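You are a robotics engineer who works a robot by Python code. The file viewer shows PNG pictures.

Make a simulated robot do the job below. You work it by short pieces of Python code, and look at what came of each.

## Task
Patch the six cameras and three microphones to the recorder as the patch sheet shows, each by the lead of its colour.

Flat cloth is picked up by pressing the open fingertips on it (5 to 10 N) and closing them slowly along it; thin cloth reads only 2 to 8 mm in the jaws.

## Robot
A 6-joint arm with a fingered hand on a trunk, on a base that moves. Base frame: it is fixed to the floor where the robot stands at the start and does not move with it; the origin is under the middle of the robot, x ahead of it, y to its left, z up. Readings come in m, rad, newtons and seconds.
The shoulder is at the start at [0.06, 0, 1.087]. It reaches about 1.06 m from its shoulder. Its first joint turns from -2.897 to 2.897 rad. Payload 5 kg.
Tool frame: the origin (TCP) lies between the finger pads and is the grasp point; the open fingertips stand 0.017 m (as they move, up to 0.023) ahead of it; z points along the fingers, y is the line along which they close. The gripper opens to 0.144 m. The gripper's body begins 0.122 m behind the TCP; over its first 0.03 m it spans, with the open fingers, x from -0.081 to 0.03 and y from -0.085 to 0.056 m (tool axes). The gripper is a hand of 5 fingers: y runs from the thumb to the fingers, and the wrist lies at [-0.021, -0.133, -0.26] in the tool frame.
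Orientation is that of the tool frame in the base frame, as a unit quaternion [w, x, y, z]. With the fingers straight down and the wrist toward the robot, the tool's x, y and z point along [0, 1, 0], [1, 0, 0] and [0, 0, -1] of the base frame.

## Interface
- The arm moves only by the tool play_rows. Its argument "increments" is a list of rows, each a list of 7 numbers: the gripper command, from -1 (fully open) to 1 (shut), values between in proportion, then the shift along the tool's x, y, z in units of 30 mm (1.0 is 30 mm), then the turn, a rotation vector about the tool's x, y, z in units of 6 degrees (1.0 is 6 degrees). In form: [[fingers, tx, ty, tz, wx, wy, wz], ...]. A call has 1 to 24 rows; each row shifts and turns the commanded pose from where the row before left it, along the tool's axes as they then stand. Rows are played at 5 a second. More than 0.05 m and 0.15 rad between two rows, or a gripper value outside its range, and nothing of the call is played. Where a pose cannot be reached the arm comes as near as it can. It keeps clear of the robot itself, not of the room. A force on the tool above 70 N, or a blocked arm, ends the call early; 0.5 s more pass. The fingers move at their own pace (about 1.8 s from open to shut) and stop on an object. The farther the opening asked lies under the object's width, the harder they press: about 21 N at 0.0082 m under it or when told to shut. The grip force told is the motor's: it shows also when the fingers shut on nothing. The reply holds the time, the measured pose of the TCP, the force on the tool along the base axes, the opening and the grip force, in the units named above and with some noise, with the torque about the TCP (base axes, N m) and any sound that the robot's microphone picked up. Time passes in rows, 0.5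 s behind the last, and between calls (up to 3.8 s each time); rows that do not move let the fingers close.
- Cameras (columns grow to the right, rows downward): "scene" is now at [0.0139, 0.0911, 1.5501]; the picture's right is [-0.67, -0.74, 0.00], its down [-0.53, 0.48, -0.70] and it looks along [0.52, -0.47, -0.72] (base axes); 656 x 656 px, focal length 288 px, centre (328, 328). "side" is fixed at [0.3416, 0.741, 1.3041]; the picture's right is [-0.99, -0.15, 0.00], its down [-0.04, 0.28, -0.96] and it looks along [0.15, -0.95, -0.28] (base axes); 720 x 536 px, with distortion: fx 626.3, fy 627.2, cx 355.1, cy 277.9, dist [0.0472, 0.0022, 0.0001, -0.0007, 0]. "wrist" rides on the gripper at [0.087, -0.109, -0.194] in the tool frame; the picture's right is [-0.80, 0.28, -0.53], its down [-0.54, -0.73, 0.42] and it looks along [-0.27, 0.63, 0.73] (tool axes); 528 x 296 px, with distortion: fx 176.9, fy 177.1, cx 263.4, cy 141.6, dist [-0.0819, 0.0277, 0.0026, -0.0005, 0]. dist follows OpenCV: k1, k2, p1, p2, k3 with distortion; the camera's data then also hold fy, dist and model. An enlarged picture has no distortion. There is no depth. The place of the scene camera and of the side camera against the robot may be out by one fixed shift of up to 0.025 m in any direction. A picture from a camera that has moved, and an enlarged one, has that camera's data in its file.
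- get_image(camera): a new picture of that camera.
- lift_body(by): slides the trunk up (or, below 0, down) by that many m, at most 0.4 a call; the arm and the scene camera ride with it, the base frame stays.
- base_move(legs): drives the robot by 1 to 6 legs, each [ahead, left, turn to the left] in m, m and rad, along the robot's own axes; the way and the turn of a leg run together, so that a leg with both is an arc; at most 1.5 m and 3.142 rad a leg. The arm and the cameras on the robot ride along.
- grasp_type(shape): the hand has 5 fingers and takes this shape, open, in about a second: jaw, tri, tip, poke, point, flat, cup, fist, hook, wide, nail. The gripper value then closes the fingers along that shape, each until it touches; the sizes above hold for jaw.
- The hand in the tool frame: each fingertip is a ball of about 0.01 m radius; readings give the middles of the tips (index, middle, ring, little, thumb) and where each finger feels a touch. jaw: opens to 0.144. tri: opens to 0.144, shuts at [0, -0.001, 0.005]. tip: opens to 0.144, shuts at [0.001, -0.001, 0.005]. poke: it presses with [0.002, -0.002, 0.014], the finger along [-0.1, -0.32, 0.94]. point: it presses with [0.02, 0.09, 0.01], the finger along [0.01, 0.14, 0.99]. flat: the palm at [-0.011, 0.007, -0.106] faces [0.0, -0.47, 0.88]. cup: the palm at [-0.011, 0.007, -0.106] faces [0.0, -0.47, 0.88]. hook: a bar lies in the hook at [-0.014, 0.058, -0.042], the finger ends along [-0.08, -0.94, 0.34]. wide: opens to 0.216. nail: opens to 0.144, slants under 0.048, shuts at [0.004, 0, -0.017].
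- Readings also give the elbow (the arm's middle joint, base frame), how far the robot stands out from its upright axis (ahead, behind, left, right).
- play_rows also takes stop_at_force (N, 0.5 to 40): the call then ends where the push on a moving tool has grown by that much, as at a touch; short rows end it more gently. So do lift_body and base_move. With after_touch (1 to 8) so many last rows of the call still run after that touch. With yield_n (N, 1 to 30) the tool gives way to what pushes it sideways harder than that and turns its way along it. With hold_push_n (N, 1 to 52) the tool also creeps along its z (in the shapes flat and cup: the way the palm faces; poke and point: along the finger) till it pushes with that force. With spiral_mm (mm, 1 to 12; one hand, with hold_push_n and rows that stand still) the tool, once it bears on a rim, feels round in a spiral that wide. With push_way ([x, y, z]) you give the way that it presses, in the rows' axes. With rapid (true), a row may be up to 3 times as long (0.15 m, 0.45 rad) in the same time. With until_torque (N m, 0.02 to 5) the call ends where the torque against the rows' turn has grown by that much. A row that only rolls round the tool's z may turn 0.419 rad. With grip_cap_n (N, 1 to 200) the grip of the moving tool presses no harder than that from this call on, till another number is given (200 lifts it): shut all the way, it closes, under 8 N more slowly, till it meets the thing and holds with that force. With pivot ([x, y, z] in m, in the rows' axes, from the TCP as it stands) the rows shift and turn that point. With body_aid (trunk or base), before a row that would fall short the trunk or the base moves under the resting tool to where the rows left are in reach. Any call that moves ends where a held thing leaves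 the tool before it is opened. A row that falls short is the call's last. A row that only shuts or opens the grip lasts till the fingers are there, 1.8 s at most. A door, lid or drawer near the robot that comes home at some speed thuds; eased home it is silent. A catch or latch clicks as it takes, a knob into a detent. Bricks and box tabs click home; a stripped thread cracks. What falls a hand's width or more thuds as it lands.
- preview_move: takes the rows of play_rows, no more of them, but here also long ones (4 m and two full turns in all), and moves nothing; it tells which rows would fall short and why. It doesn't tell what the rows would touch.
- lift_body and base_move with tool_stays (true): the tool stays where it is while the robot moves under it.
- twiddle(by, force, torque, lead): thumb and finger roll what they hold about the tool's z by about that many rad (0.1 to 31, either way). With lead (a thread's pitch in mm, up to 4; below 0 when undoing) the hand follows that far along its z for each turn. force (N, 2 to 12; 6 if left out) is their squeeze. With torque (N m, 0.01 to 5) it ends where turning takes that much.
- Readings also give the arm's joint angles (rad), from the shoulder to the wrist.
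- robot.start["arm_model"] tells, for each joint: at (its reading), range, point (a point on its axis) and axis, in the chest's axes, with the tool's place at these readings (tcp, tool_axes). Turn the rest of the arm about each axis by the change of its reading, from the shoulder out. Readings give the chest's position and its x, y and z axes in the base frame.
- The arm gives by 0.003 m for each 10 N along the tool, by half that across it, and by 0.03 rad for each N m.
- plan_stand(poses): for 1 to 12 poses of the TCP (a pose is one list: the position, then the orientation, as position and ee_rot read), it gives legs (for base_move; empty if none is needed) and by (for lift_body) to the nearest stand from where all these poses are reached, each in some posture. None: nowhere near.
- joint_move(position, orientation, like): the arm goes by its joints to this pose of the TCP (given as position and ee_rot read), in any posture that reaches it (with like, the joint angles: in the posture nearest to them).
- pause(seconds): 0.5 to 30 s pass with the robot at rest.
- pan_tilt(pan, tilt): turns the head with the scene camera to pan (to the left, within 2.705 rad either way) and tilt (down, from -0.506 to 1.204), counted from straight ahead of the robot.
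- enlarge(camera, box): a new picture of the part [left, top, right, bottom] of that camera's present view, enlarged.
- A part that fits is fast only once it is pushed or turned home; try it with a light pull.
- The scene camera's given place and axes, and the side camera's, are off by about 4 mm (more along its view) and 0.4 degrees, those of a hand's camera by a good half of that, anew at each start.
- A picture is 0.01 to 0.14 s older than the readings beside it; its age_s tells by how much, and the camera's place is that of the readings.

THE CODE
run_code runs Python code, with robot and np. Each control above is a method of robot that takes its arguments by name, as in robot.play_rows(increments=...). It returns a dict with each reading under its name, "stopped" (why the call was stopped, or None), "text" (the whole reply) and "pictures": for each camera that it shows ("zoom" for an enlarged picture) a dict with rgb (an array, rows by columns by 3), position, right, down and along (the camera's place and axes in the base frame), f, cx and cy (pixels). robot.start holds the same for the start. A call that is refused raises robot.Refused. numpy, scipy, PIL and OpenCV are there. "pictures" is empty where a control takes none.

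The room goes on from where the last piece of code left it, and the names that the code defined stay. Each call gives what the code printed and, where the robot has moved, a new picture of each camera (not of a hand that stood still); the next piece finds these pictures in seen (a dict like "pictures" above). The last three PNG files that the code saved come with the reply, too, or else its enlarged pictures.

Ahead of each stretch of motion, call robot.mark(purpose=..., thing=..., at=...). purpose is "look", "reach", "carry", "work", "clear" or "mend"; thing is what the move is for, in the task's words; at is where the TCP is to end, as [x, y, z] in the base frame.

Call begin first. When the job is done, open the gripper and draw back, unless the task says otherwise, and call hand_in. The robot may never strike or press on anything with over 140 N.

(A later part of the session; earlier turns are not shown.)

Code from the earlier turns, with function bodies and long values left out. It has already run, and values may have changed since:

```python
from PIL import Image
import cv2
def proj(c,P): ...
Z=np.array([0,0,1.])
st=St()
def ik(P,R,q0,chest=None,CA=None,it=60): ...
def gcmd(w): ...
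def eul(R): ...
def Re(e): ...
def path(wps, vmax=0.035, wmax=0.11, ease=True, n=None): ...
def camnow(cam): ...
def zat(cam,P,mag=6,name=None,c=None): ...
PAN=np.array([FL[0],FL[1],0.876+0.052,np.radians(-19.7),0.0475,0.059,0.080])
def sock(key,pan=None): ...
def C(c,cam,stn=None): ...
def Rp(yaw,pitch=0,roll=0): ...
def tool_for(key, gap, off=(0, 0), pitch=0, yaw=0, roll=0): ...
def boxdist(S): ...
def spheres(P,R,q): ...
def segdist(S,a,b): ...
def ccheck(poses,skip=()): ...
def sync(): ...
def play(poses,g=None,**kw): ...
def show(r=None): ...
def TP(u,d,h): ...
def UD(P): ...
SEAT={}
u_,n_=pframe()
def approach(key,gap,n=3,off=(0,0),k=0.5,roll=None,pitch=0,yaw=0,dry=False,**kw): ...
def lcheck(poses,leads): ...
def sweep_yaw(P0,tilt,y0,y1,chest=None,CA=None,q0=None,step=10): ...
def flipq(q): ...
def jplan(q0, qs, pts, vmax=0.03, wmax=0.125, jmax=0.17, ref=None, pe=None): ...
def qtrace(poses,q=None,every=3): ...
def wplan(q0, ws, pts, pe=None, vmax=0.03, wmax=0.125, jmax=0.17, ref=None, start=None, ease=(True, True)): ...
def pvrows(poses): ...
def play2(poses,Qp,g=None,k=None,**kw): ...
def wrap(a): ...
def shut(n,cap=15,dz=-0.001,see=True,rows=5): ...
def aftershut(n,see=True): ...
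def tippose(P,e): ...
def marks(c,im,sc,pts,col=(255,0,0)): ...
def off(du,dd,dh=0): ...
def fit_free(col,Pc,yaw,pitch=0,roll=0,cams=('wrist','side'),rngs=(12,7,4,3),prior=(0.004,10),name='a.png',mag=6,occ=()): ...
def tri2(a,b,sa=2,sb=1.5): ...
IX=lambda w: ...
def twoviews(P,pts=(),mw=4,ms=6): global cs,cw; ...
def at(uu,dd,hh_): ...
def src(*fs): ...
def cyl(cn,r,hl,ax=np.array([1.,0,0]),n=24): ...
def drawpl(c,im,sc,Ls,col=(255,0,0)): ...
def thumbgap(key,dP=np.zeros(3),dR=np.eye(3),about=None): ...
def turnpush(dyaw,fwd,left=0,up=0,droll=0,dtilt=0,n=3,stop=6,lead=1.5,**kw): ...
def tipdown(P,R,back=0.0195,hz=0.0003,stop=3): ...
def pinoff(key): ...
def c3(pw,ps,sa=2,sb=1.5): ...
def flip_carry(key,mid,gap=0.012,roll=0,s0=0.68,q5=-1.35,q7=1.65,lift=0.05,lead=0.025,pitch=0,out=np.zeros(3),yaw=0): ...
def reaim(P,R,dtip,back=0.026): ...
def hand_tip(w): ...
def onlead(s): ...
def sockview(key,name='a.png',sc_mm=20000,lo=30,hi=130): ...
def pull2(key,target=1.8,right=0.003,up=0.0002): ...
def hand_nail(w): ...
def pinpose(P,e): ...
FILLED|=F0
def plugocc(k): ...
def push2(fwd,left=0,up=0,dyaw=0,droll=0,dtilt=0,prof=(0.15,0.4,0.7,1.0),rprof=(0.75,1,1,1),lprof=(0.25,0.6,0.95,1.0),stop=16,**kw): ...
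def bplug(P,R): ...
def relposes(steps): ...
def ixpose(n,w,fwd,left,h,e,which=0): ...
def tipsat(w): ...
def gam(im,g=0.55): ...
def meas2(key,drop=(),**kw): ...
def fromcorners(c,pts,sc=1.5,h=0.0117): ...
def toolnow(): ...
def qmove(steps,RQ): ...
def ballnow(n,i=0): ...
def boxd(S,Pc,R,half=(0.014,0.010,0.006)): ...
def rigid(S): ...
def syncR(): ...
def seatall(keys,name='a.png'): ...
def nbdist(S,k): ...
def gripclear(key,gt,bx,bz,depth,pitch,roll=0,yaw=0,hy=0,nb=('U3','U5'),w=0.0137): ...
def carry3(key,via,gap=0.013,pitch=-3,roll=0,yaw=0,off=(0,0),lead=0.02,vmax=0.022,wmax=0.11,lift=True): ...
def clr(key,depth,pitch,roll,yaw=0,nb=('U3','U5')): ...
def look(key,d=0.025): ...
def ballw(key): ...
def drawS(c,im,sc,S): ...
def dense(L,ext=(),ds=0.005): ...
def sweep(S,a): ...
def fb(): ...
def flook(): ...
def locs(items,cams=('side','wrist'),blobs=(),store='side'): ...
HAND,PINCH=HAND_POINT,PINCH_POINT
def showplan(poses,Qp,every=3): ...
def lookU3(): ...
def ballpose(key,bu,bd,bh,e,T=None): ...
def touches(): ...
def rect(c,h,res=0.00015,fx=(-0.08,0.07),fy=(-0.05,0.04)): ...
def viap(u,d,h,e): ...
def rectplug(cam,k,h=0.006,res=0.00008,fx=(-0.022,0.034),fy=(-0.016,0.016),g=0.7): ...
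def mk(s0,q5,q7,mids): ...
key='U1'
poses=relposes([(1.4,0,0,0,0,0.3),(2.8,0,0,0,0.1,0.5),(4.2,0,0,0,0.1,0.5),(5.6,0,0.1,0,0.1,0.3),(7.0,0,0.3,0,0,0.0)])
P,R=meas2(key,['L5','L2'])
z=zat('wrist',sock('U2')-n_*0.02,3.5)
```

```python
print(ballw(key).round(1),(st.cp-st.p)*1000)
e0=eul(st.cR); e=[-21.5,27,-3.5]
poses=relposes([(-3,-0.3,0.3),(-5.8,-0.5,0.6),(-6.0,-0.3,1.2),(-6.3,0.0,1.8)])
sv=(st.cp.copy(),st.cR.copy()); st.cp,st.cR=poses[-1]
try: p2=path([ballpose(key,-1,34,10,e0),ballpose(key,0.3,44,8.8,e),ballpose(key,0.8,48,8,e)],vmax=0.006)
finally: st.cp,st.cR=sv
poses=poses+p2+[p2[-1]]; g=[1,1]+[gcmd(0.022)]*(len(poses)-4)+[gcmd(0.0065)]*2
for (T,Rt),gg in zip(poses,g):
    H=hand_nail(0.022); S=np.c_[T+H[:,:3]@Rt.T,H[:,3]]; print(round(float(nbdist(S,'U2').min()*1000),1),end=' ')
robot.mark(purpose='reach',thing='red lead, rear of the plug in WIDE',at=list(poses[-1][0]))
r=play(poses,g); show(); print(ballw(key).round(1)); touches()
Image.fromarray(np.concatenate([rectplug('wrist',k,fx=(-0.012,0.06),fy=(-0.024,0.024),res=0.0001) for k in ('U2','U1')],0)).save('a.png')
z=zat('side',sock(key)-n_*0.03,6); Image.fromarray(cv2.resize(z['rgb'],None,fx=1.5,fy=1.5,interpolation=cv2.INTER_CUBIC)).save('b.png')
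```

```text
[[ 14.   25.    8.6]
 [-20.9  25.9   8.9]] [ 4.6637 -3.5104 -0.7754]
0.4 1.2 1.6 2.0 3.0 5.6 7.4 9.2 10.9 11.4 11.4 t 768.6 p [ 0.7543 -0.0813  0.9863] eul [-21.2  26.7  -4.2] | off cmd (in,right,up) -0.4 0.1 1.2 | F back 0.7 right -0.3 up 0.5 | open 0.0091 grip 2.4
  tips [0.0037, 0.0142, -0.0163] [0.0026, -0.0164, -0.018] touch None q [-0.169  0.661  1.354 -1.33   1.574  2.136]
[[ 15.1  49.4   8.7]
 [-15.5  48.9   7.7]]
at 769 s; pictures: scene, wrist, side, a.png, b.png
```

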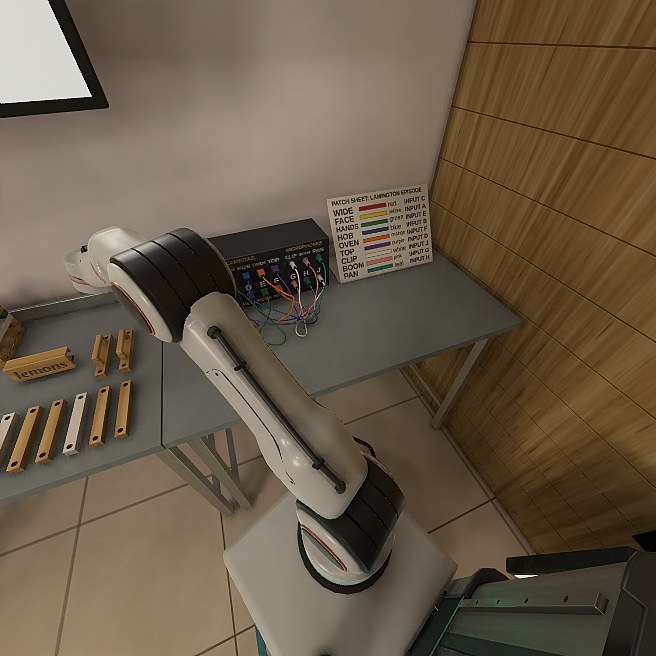

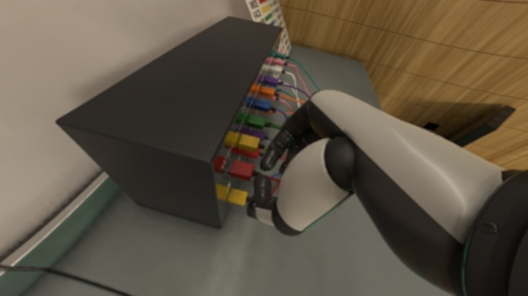

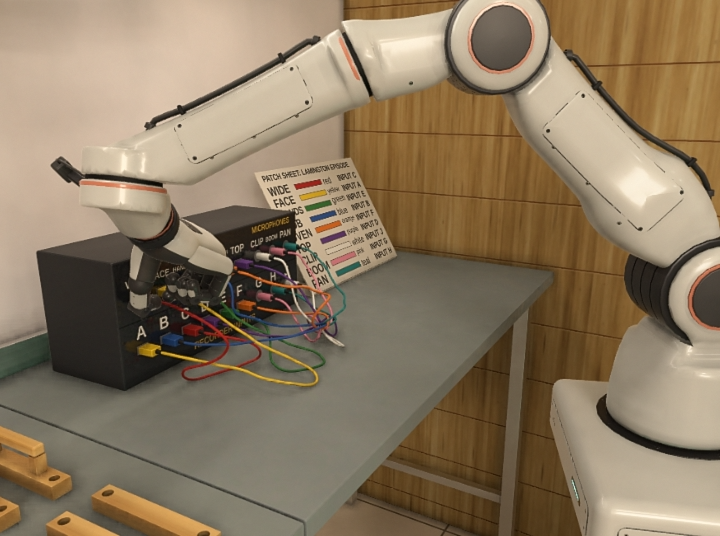

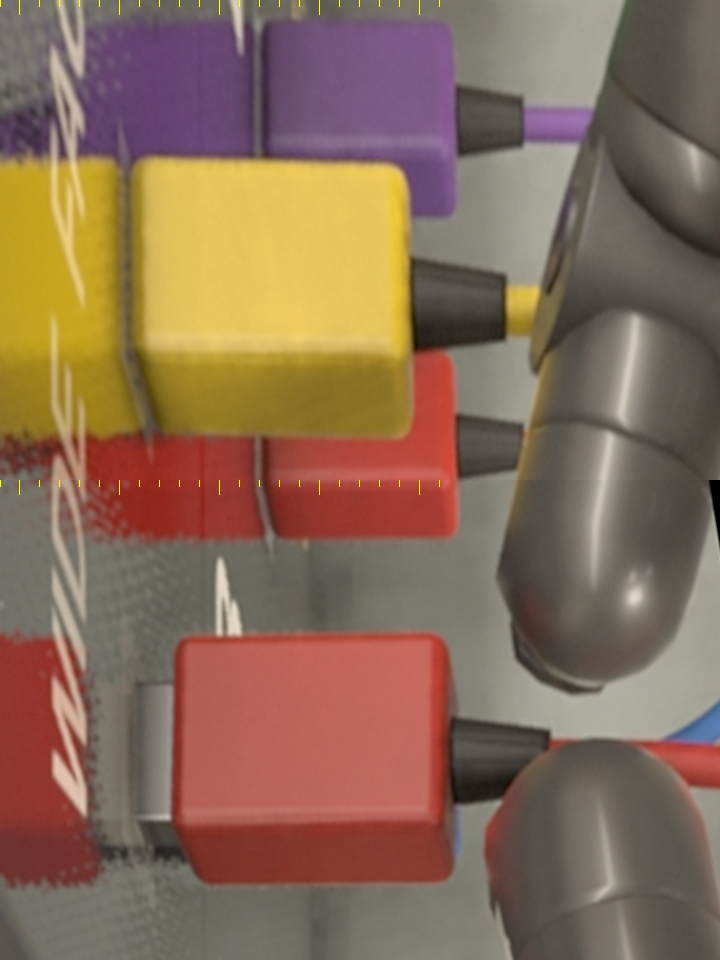

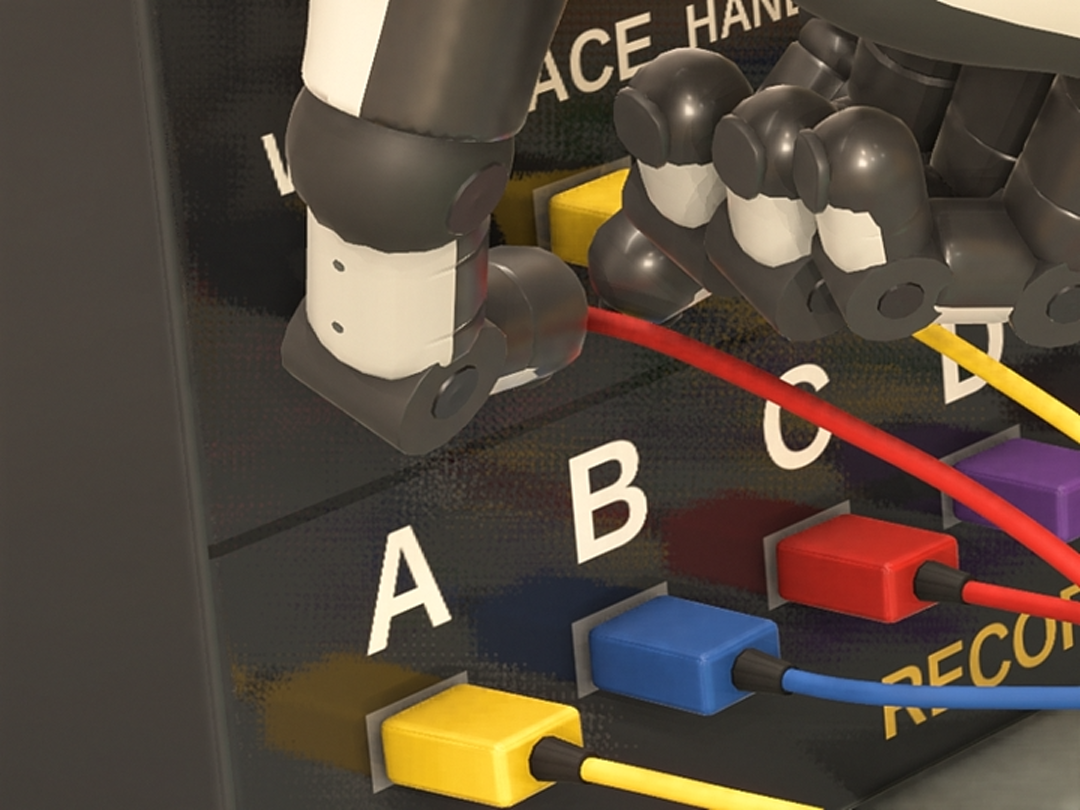

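```python
steps=[(1.2,0.5,-0.2),(3,0.9,-0.3),(5,0.9,-0.3),(7,0.8,-0.2),(9,0.6,0),(11,0.5,0),(12.8,0.5,0.2),(14.4,0.5,0.3),(15.8,0.5,0.3)]
poses=relposes(steps)
robot.mark(purpose='work',thing='red lead, press plug home in WIDE',at=list(poses[-1][0]))
r=play(poses,gcmd(0.0065),stop_at_force=17); show(); print(ballw(key).round(1)); touches()
Image.fromarray(np.concatenate([rectplug('wrist',k,fx=(-0.012,0.06),fy=(-0.024,0.024),res=0.0001) for k in ('U2','U1')],0)).save('a.png')
```

```text
HEARD snap
t 770.9 p [ 0.766  -0.0842  0.9848] eul [-21.1  27.2  -3.9] | off cmd (in,right,up) -4.2 -1.5 -0.6 | F back 13.9 right -1.3 up -0.4 | open 0.0065 grip 0.0
  tips [0.0037, 0.0136, -0.0156] [0.0012, -0.0146, -0.0176] touch [[0.0083, 0.0081, -0.0056], None, None, None, [0.0081, -0.0076, -0.0079]] q [-0.161  0.688  1.316 -1.33   1.569  2.129]
[[ 13.6  37.1   6.4]
 [-14.7  38.3   5.4]]
touch 0 [ 9.1 28.1 -0.7]
touch 4 [-6.7 28.3  0.3]
at 771 s; pictures: scene, wrist, side, a.png
```

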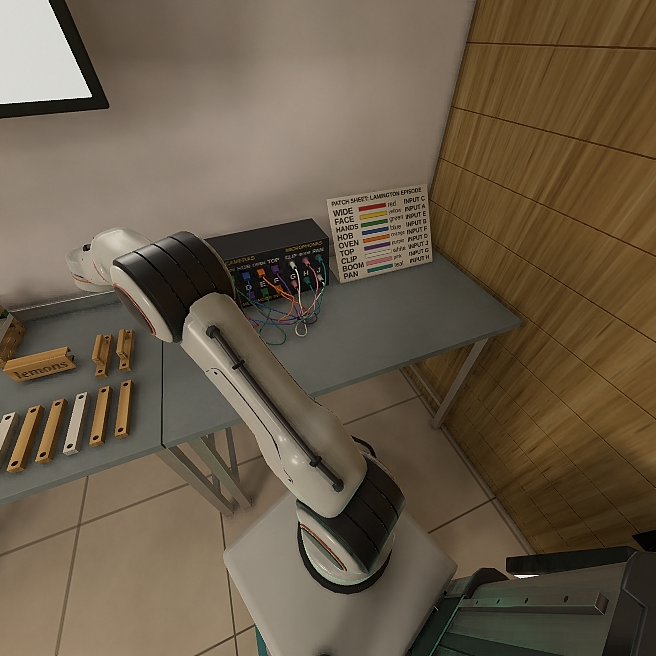

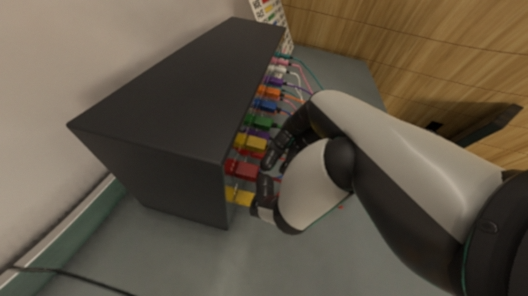

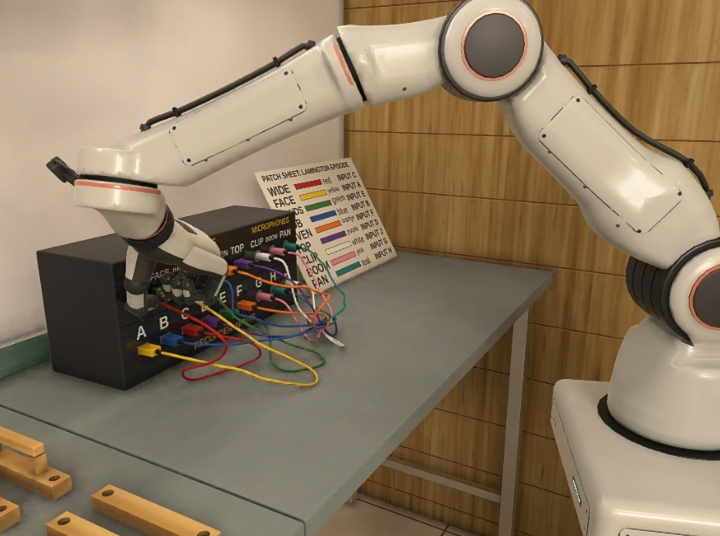

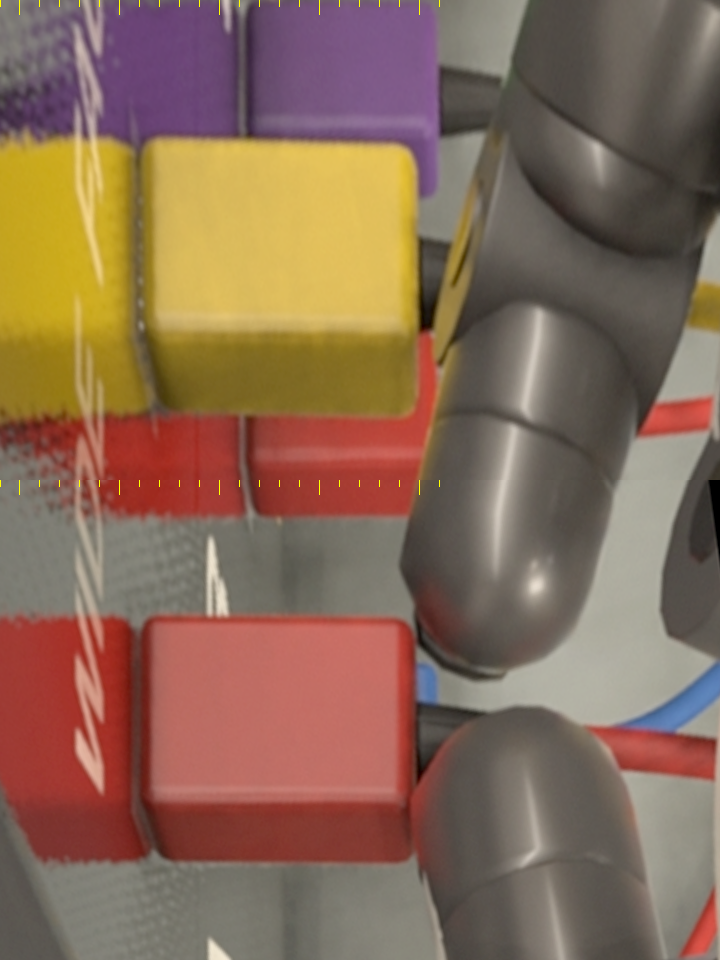

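```python
FILLED.add('U1'); SEAT['U1']=('red',sock('U1')-n_*0.001,Rp(np.degrees(PAN[3]),0,0)); sync(); e0=eul(st.cR)
cs0=C(camnow('side'),'side'); cpos=np.array(cs0['position']); print(UD(cpos))
allk=[r_+str(i) for r_ in 'UL' for i in range(1,10)]
for tgt in ((0.05,0.14,0.27),(0.06,0.16,0.30),(0.10,0.15,0.28)):
    ee=[-21,24,-3]; P,_=viap(*tgt,ee); q,err=ik(P,Re(ee),st.q); S=spheres(P,Re(ee),q)
    print(tgt,q.round(2),round(err,4),'box',round(boxdist(S).min(),3),'sight',round(min((segdist(S,cpos,sock(k)-n_*0.02)).min() for k in allk),3))
wps=[ballpose('U1',0,44,8,e0),ballpose('U1',-1,56,16,e0),ballpose('U1',0,76,45,e0),viap(0.06,0.16,0.29,[-21,24,-3])]
poses=path(wps,vmax=0.028); ccheck(poses); print(pvrows(poses)); print([(UD(P+R@PINCH)*1000).round().tolist() for P,R in poses])
```

```text
[-0.603   0.7094  0.4305]
(0.05, 0.14, 0.27) [-0.22  0.33  0.    1.51 -1.34  1.77  1.92] 0.0 box 0.145 sight 0.044
(0.06, 0.16, 0.3) [-0.22  0.25  0.    1.54 -1.36  1.82  1.86] 0.0 box 0.178 sight 0.065
(0.1, 0.15, 0.28) [-0.15  0.23  0.    1.62 -1.32  1.7   1.91] 0.0001 box 0.159 sight 0.053
rows 10, box 32 mm (row 0, ball 0), plugs 8 mm (row 0, ball 0), table 131, joint step 0.06, ik err 0.0000, q [-0.22  0.26  0.    1.56 -1.35  1.8   1.89]
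every row is in reach
[[40.0, 43.0, 142.0], [39.0, 59.0, 152.0], [39.0, 73.0, 173.0], [42.0, 87.0, 194.0], [44.0, 102.0, 214.0], [47.0, 117.0, 234.0], [51.0, 131.0, 253.0], [55.0, 146.0, 273.0], [59.0, 156.0, 285.0], [60.0, 160.0, 290.0]]
at 771 s; pictures: scene, wrist, side
```

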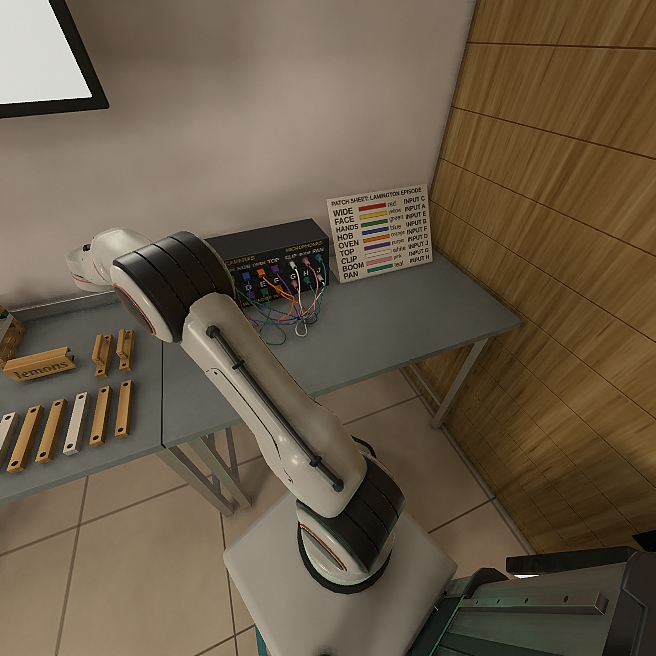

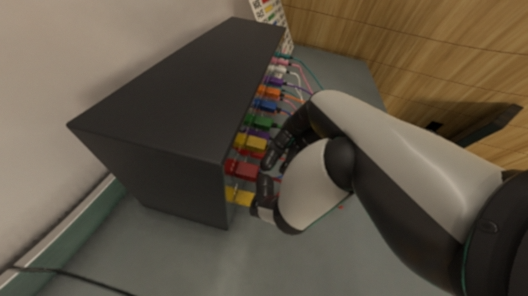

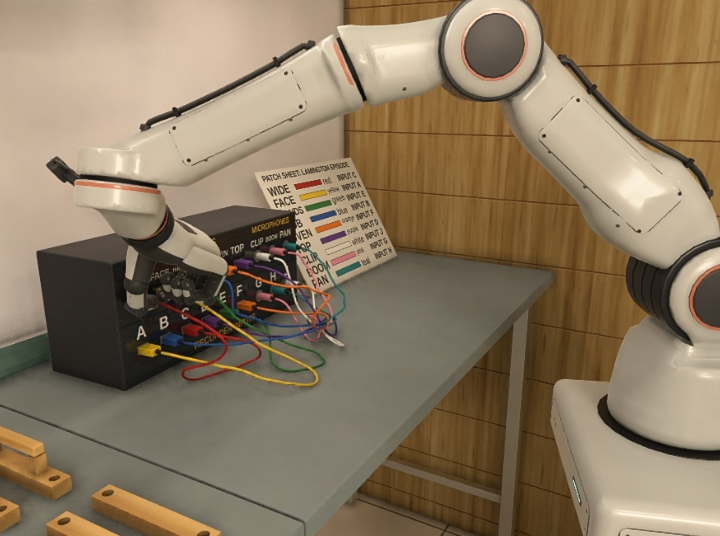

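```python
robot.mark(purpose='clear',thing='recorder and leads',at=list(poses[-1][0]))
g=[gcmd(0.0065)]+[gcmd(0.015)]*2+[gcmd(0.03)]+[-1]*(len(poses)-4)
r=play(poses+[poses[-1]],g+[-1]); show()
seatall(['U%d'%i for i in range(1,10)],name='a.png'); seatall(['L%d'%i for i in range(1,10)],name='b.png')
z=zat('side',TP(0.24,0.08,0.09),2.1); Image.fromarray(cv2.resize(z['rgb'],None,fx=1.8,fy=1.8,interpolation=cv2.INTER_CUBIC)).save('c.png')
```

```text
t 773.7 p [ 0.6445 -0.0631  1.1332] eul [-21.1  24.1  -3.4] | off cmd (in,right,up) 1.7 -0.7 0.2 | F back -0.3 right -0.0 up 0.2 | open 0.1345 grip 0.2
  tips [-0.0002, 0.0806, 0.0039] [-0.0001, -0.0826, 0.0031] touch None q [-0.225  0.26   1.559 -1.363  1.813  1.885]
U1 red gap to panel 1.1 mm, right 0.0 up 0.3, yaw -0.8 pitch -0.5 roll 0.1 [107]
U2 yellow gap to panel 0.9 mm, right 0.0 up 0.1, yaw -0.2 pitch 1.7 roll -1.6 [103]
U3 green gap to panel 0.6 mm, right 0.0 up 0.2, yaw -0.6 pitch 0.4 roll -1.2 [97]
U4 blue gap to panel 0.5 mm, right 0.0 up 0.1, yaw -0.8 pitch 1.5 roll 1.3 [94]
U5 orange gap to panel 0.0 mm, right 0.0 up 0.2, yaw 0.0 pitch 0.2 roll -1.2 [90]
U6 purple gap to panel 0.0 mm, right 0.0 up 0.1, yaw -1.5 pitch 0.6 roll 0.7 [86]
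U7 white gap to panel -1.1 mm, right 0.0 up 0.2, yaw 0.1 pitch 0.3 roll -0.0 [74]
U8 pink gap to panel -1.8 mm, right 0.0 up 0.4, yaw 2.0 pitch 0.6 roll -0.0 [73]
U9 teal gap to panel -1.8 mm, right 0.0 up 0.1, yaw -0.0 pitch -0.4 roll -0.0 [69]
L1 yellow gap to panel 1.2 mm, right 0.0 up 0.3, yaw 0.4 pitch -1.2 roll -1.1 [105]
L2 blue gap to panel 1.3 mm, right 0.0 up 0.3, yaw 0.2 pitch 0.6 roll -0.6 [101]
L3 red gap to panel 0.7 mm, right 0.0 up 0.3, yaw -0.5 pitch -0.3 roll 1.7 [96]
L4 purple gap to panel 0.3 mm, right 0.0 up 0.1, yaw 0.3 pitch 0.6 roll 1.1 [73]
L5 green gap to panel 0.5 mm, right 0.0 up 0.2, yaw -0.6 pitch 0.0 roll 1.0 [67]
L6 orange gap to panel 0.6 mm, right 0.0 up 0.3, yaw 2.5 pitch 1.2 roll -0.0 [85]
L7 pink gap to panel -1.4 mm, right 0.0 up 0.2, yaw 0.8 pitch 0.8 roll 0.0 [73]
L8 teal gap to panel -1.5 mm, right 0.0 up 0.4, yaw 0.9 pitch 1.0 roll 0.0 [72]
L9 white gap to panel -2.2 mm, right -0.0 up -1.7, yaw 3.8 pitch -3.5 roll 0.0 [62]
at 781 s; pictures: scene, wrist, side, a.png, b.png, c.png
```

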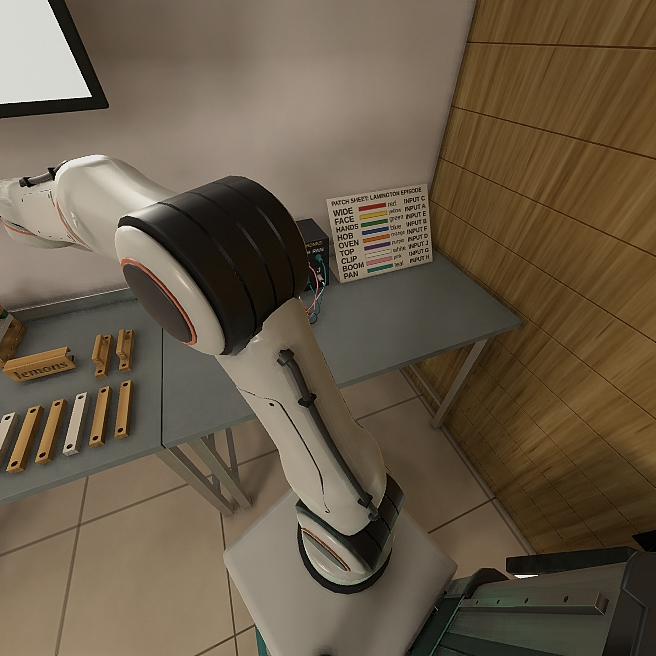

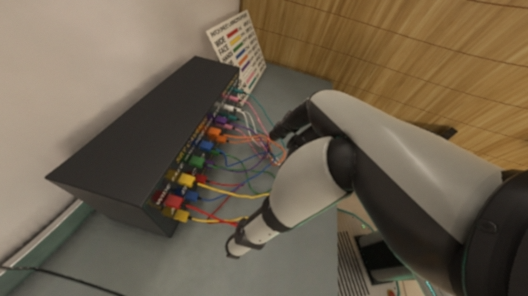

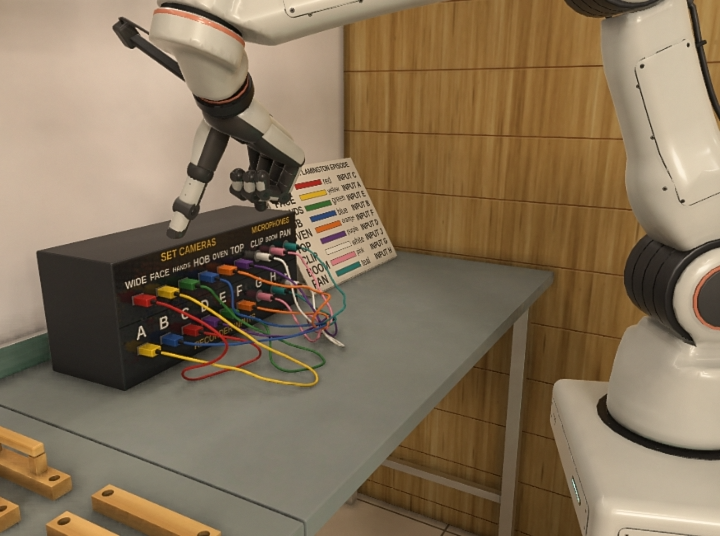

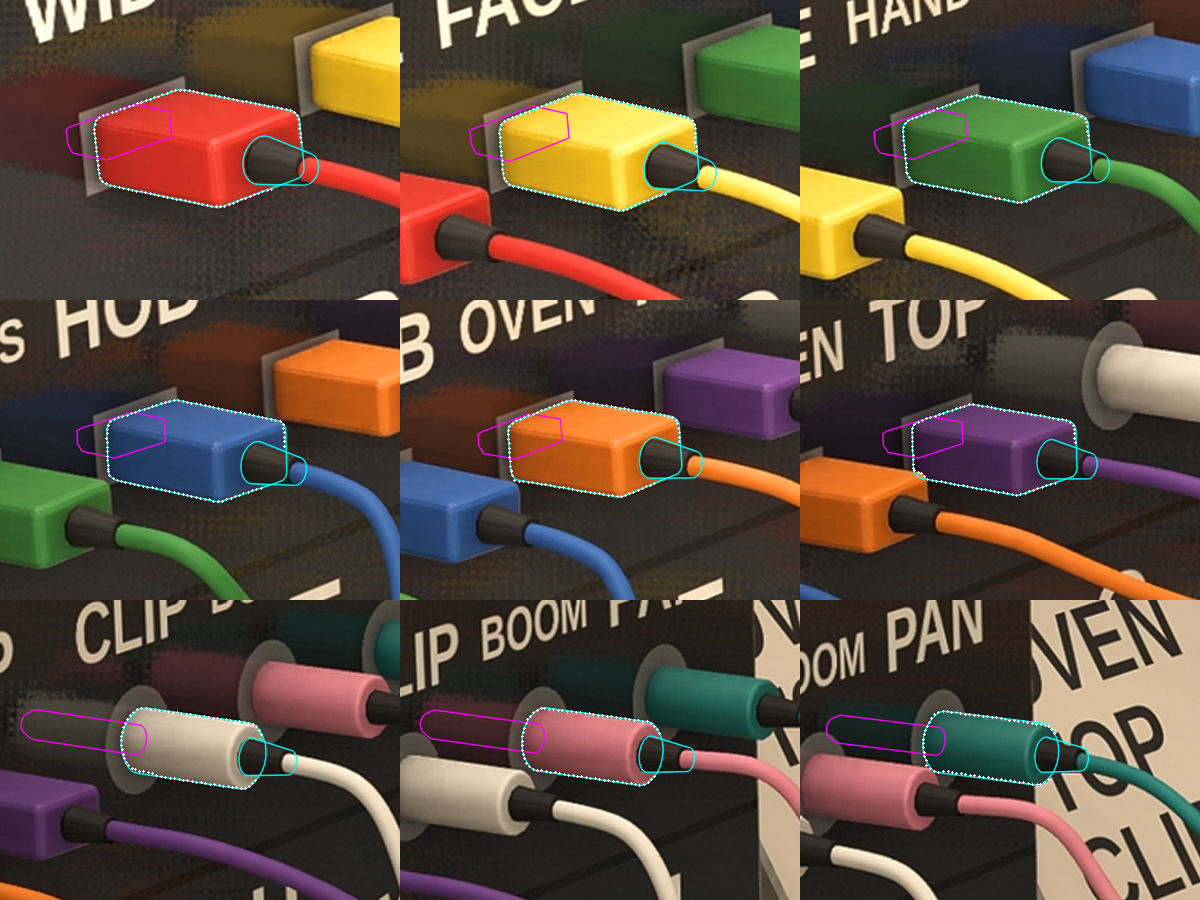

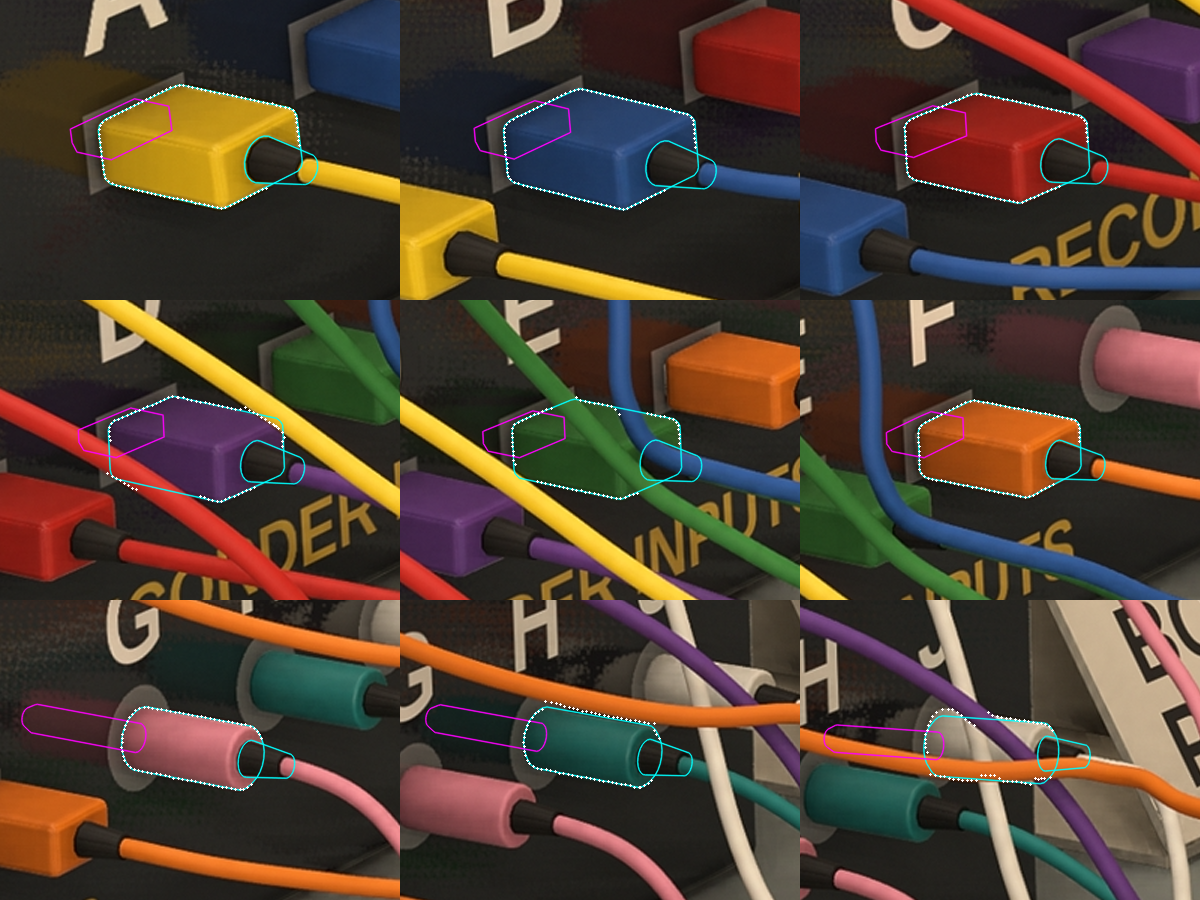

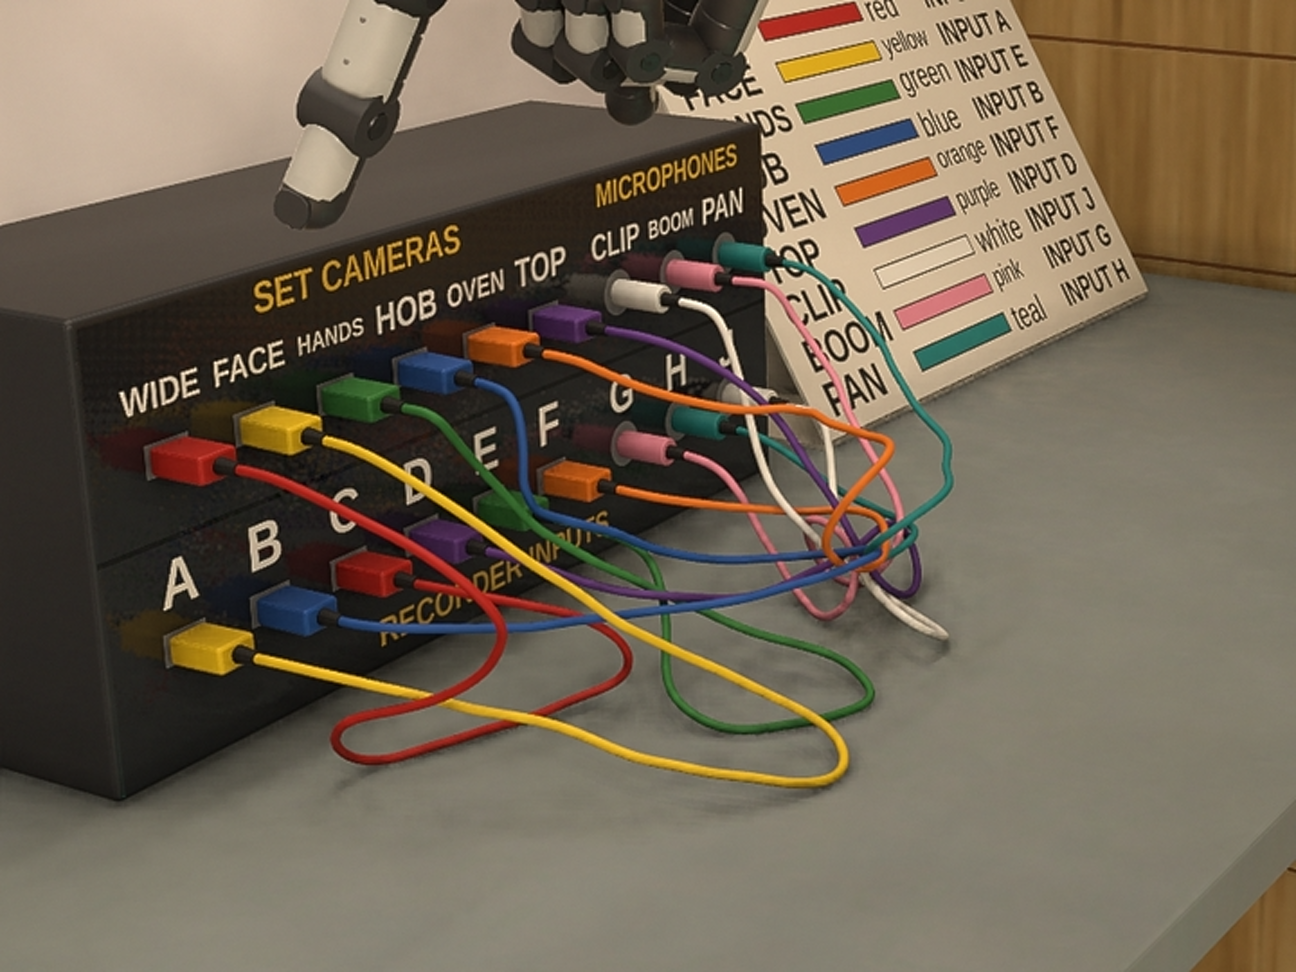

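```python
def rectside(k,res=0.00005,fx=(-0.008,0.008),fy=(-0.012,0.014),cam='side'):
    O=sock(k); acc=0
    for _ in range(3):
        z=zat(cam,O-n_*0.005,6); c=C(z,cam); xs=np.arange(*fx,res); ys=np.arange(fy[1],fy[0],-res); XX,YY=np.meshgrid(xs,ys)
        W=O-XX[...,None]*n_+YY[...,None]*Z-u_*0.010; uv=proj(c,W).astype(np.float32); acc=acc+cv2.remap(c['rgb'],uv[...,0],uv[...,1],cv2.INTER_CUBIC).astype(float)
    im=gam((acc/3),0.6); cv2.putText(im,k,(5,20),0,0.7,(255,255,0),2)
    for x in np.arange(-0.008,0.008,0.001): X=int((x-fx[0])/res); cv2.line(im,(X,im.shape[0]-1),(X,im.shape[0]-(22 if abs(x)<1e-6 else 9)),(255,255,0),1)
    return im
rows_=[np.concatenate([rectside(r_+str(i)) for i in range(1,7)],1) for r_ in 'UL']
Image.fromarray(np.concatenate(rows_,0)).save('a.png')
z=zat('wrist',sock('L6')-n_*0.02,6); Image.fromarray(gam(cv2.resize(z['rgb'],None,fx=2,fy=2,interpolation=cv2.INTER_CUBIC),0.7)).save('b.png')
z=zat('scene',sock('L9')-n_*0.02+Z*0.03,6); Image.fromarray(gam(cv2.resize(z['rgb'],None,fx=1.4,fy=1.4,interpolation=cv2.INTER_CUBIC),0.7)).save('c.png')
```

```text
at 789 s; pictures: a.png, b.png, c.png
```

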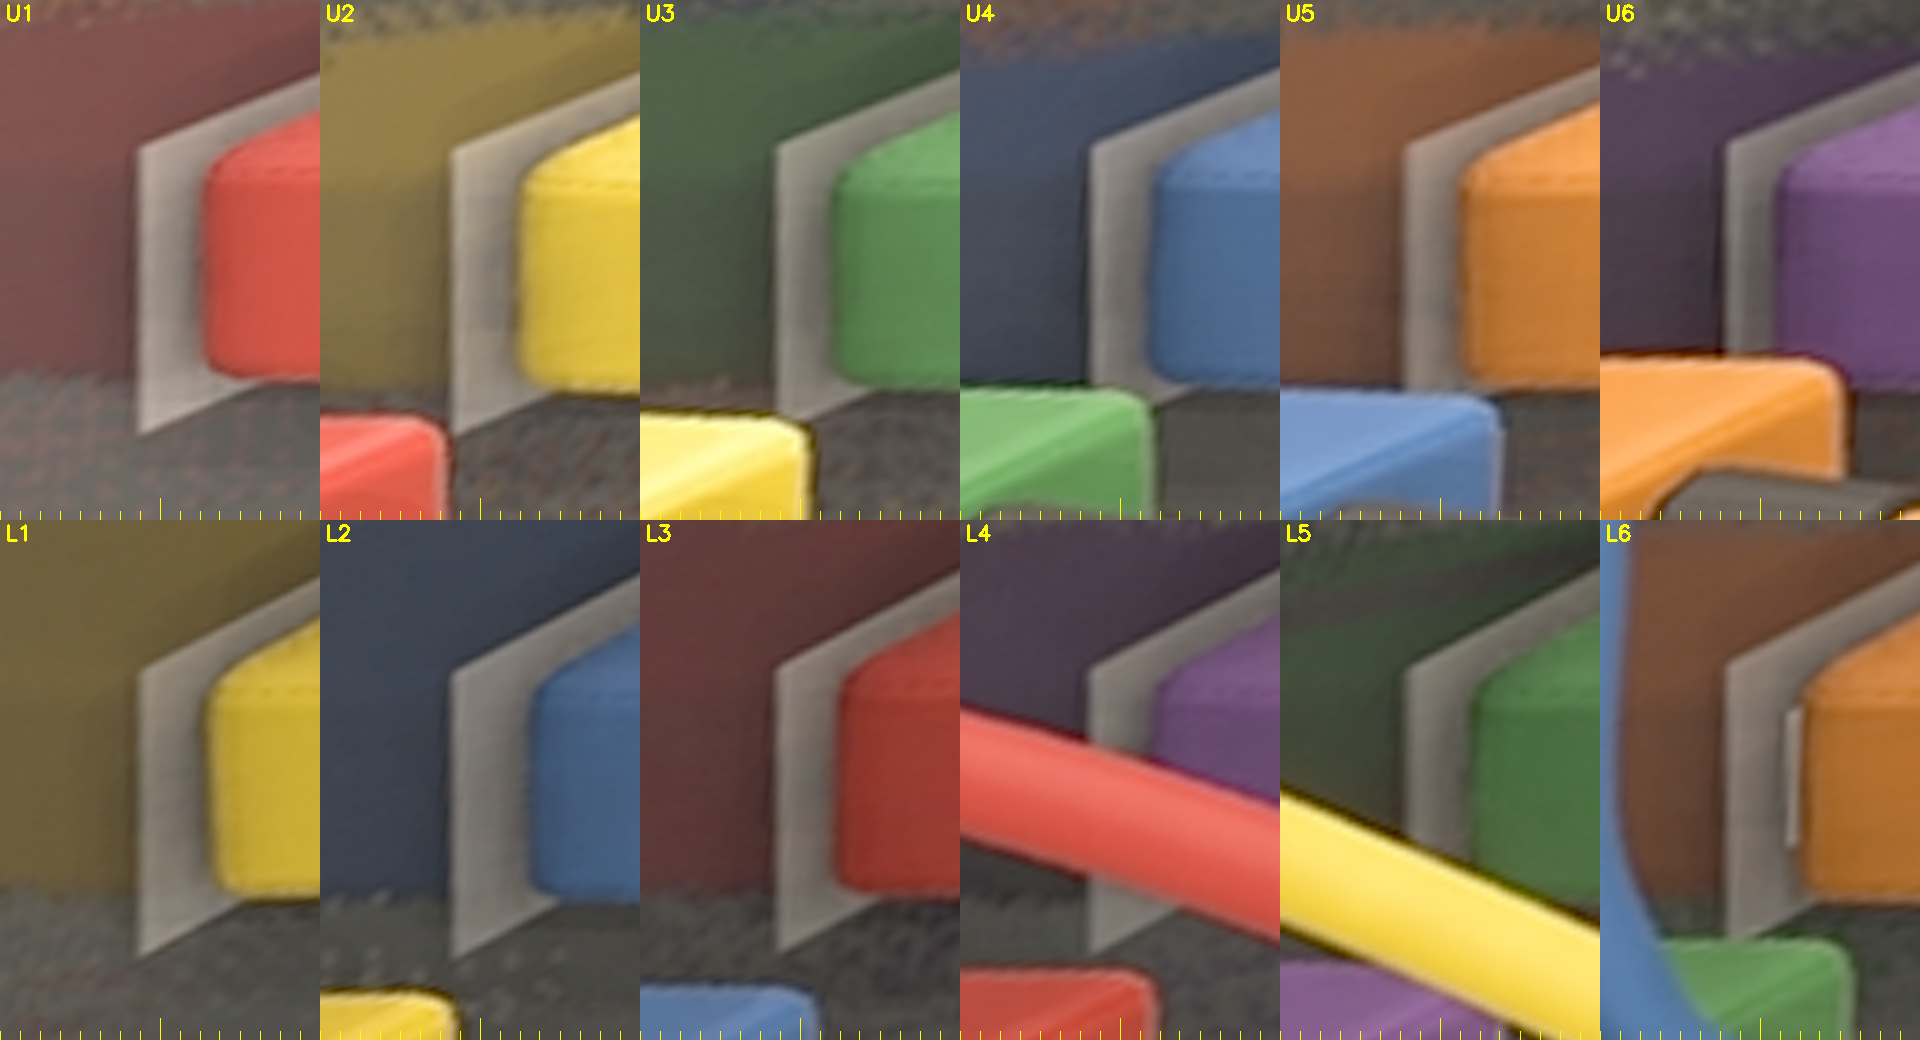

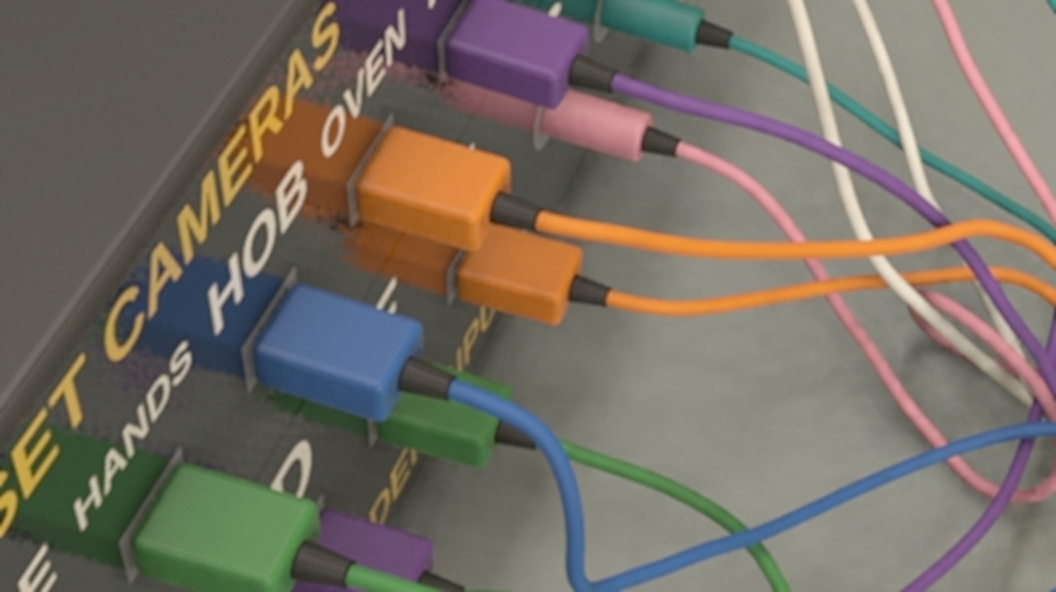

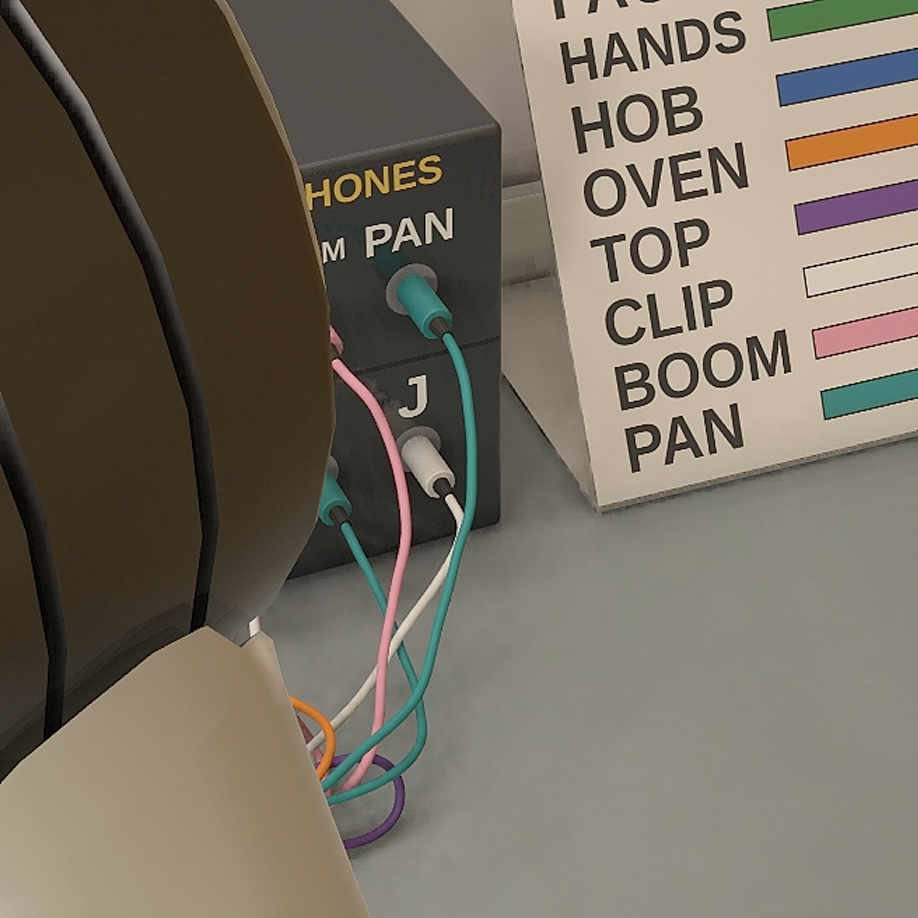

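Request:
hand_in()

```text
Handed in.
```

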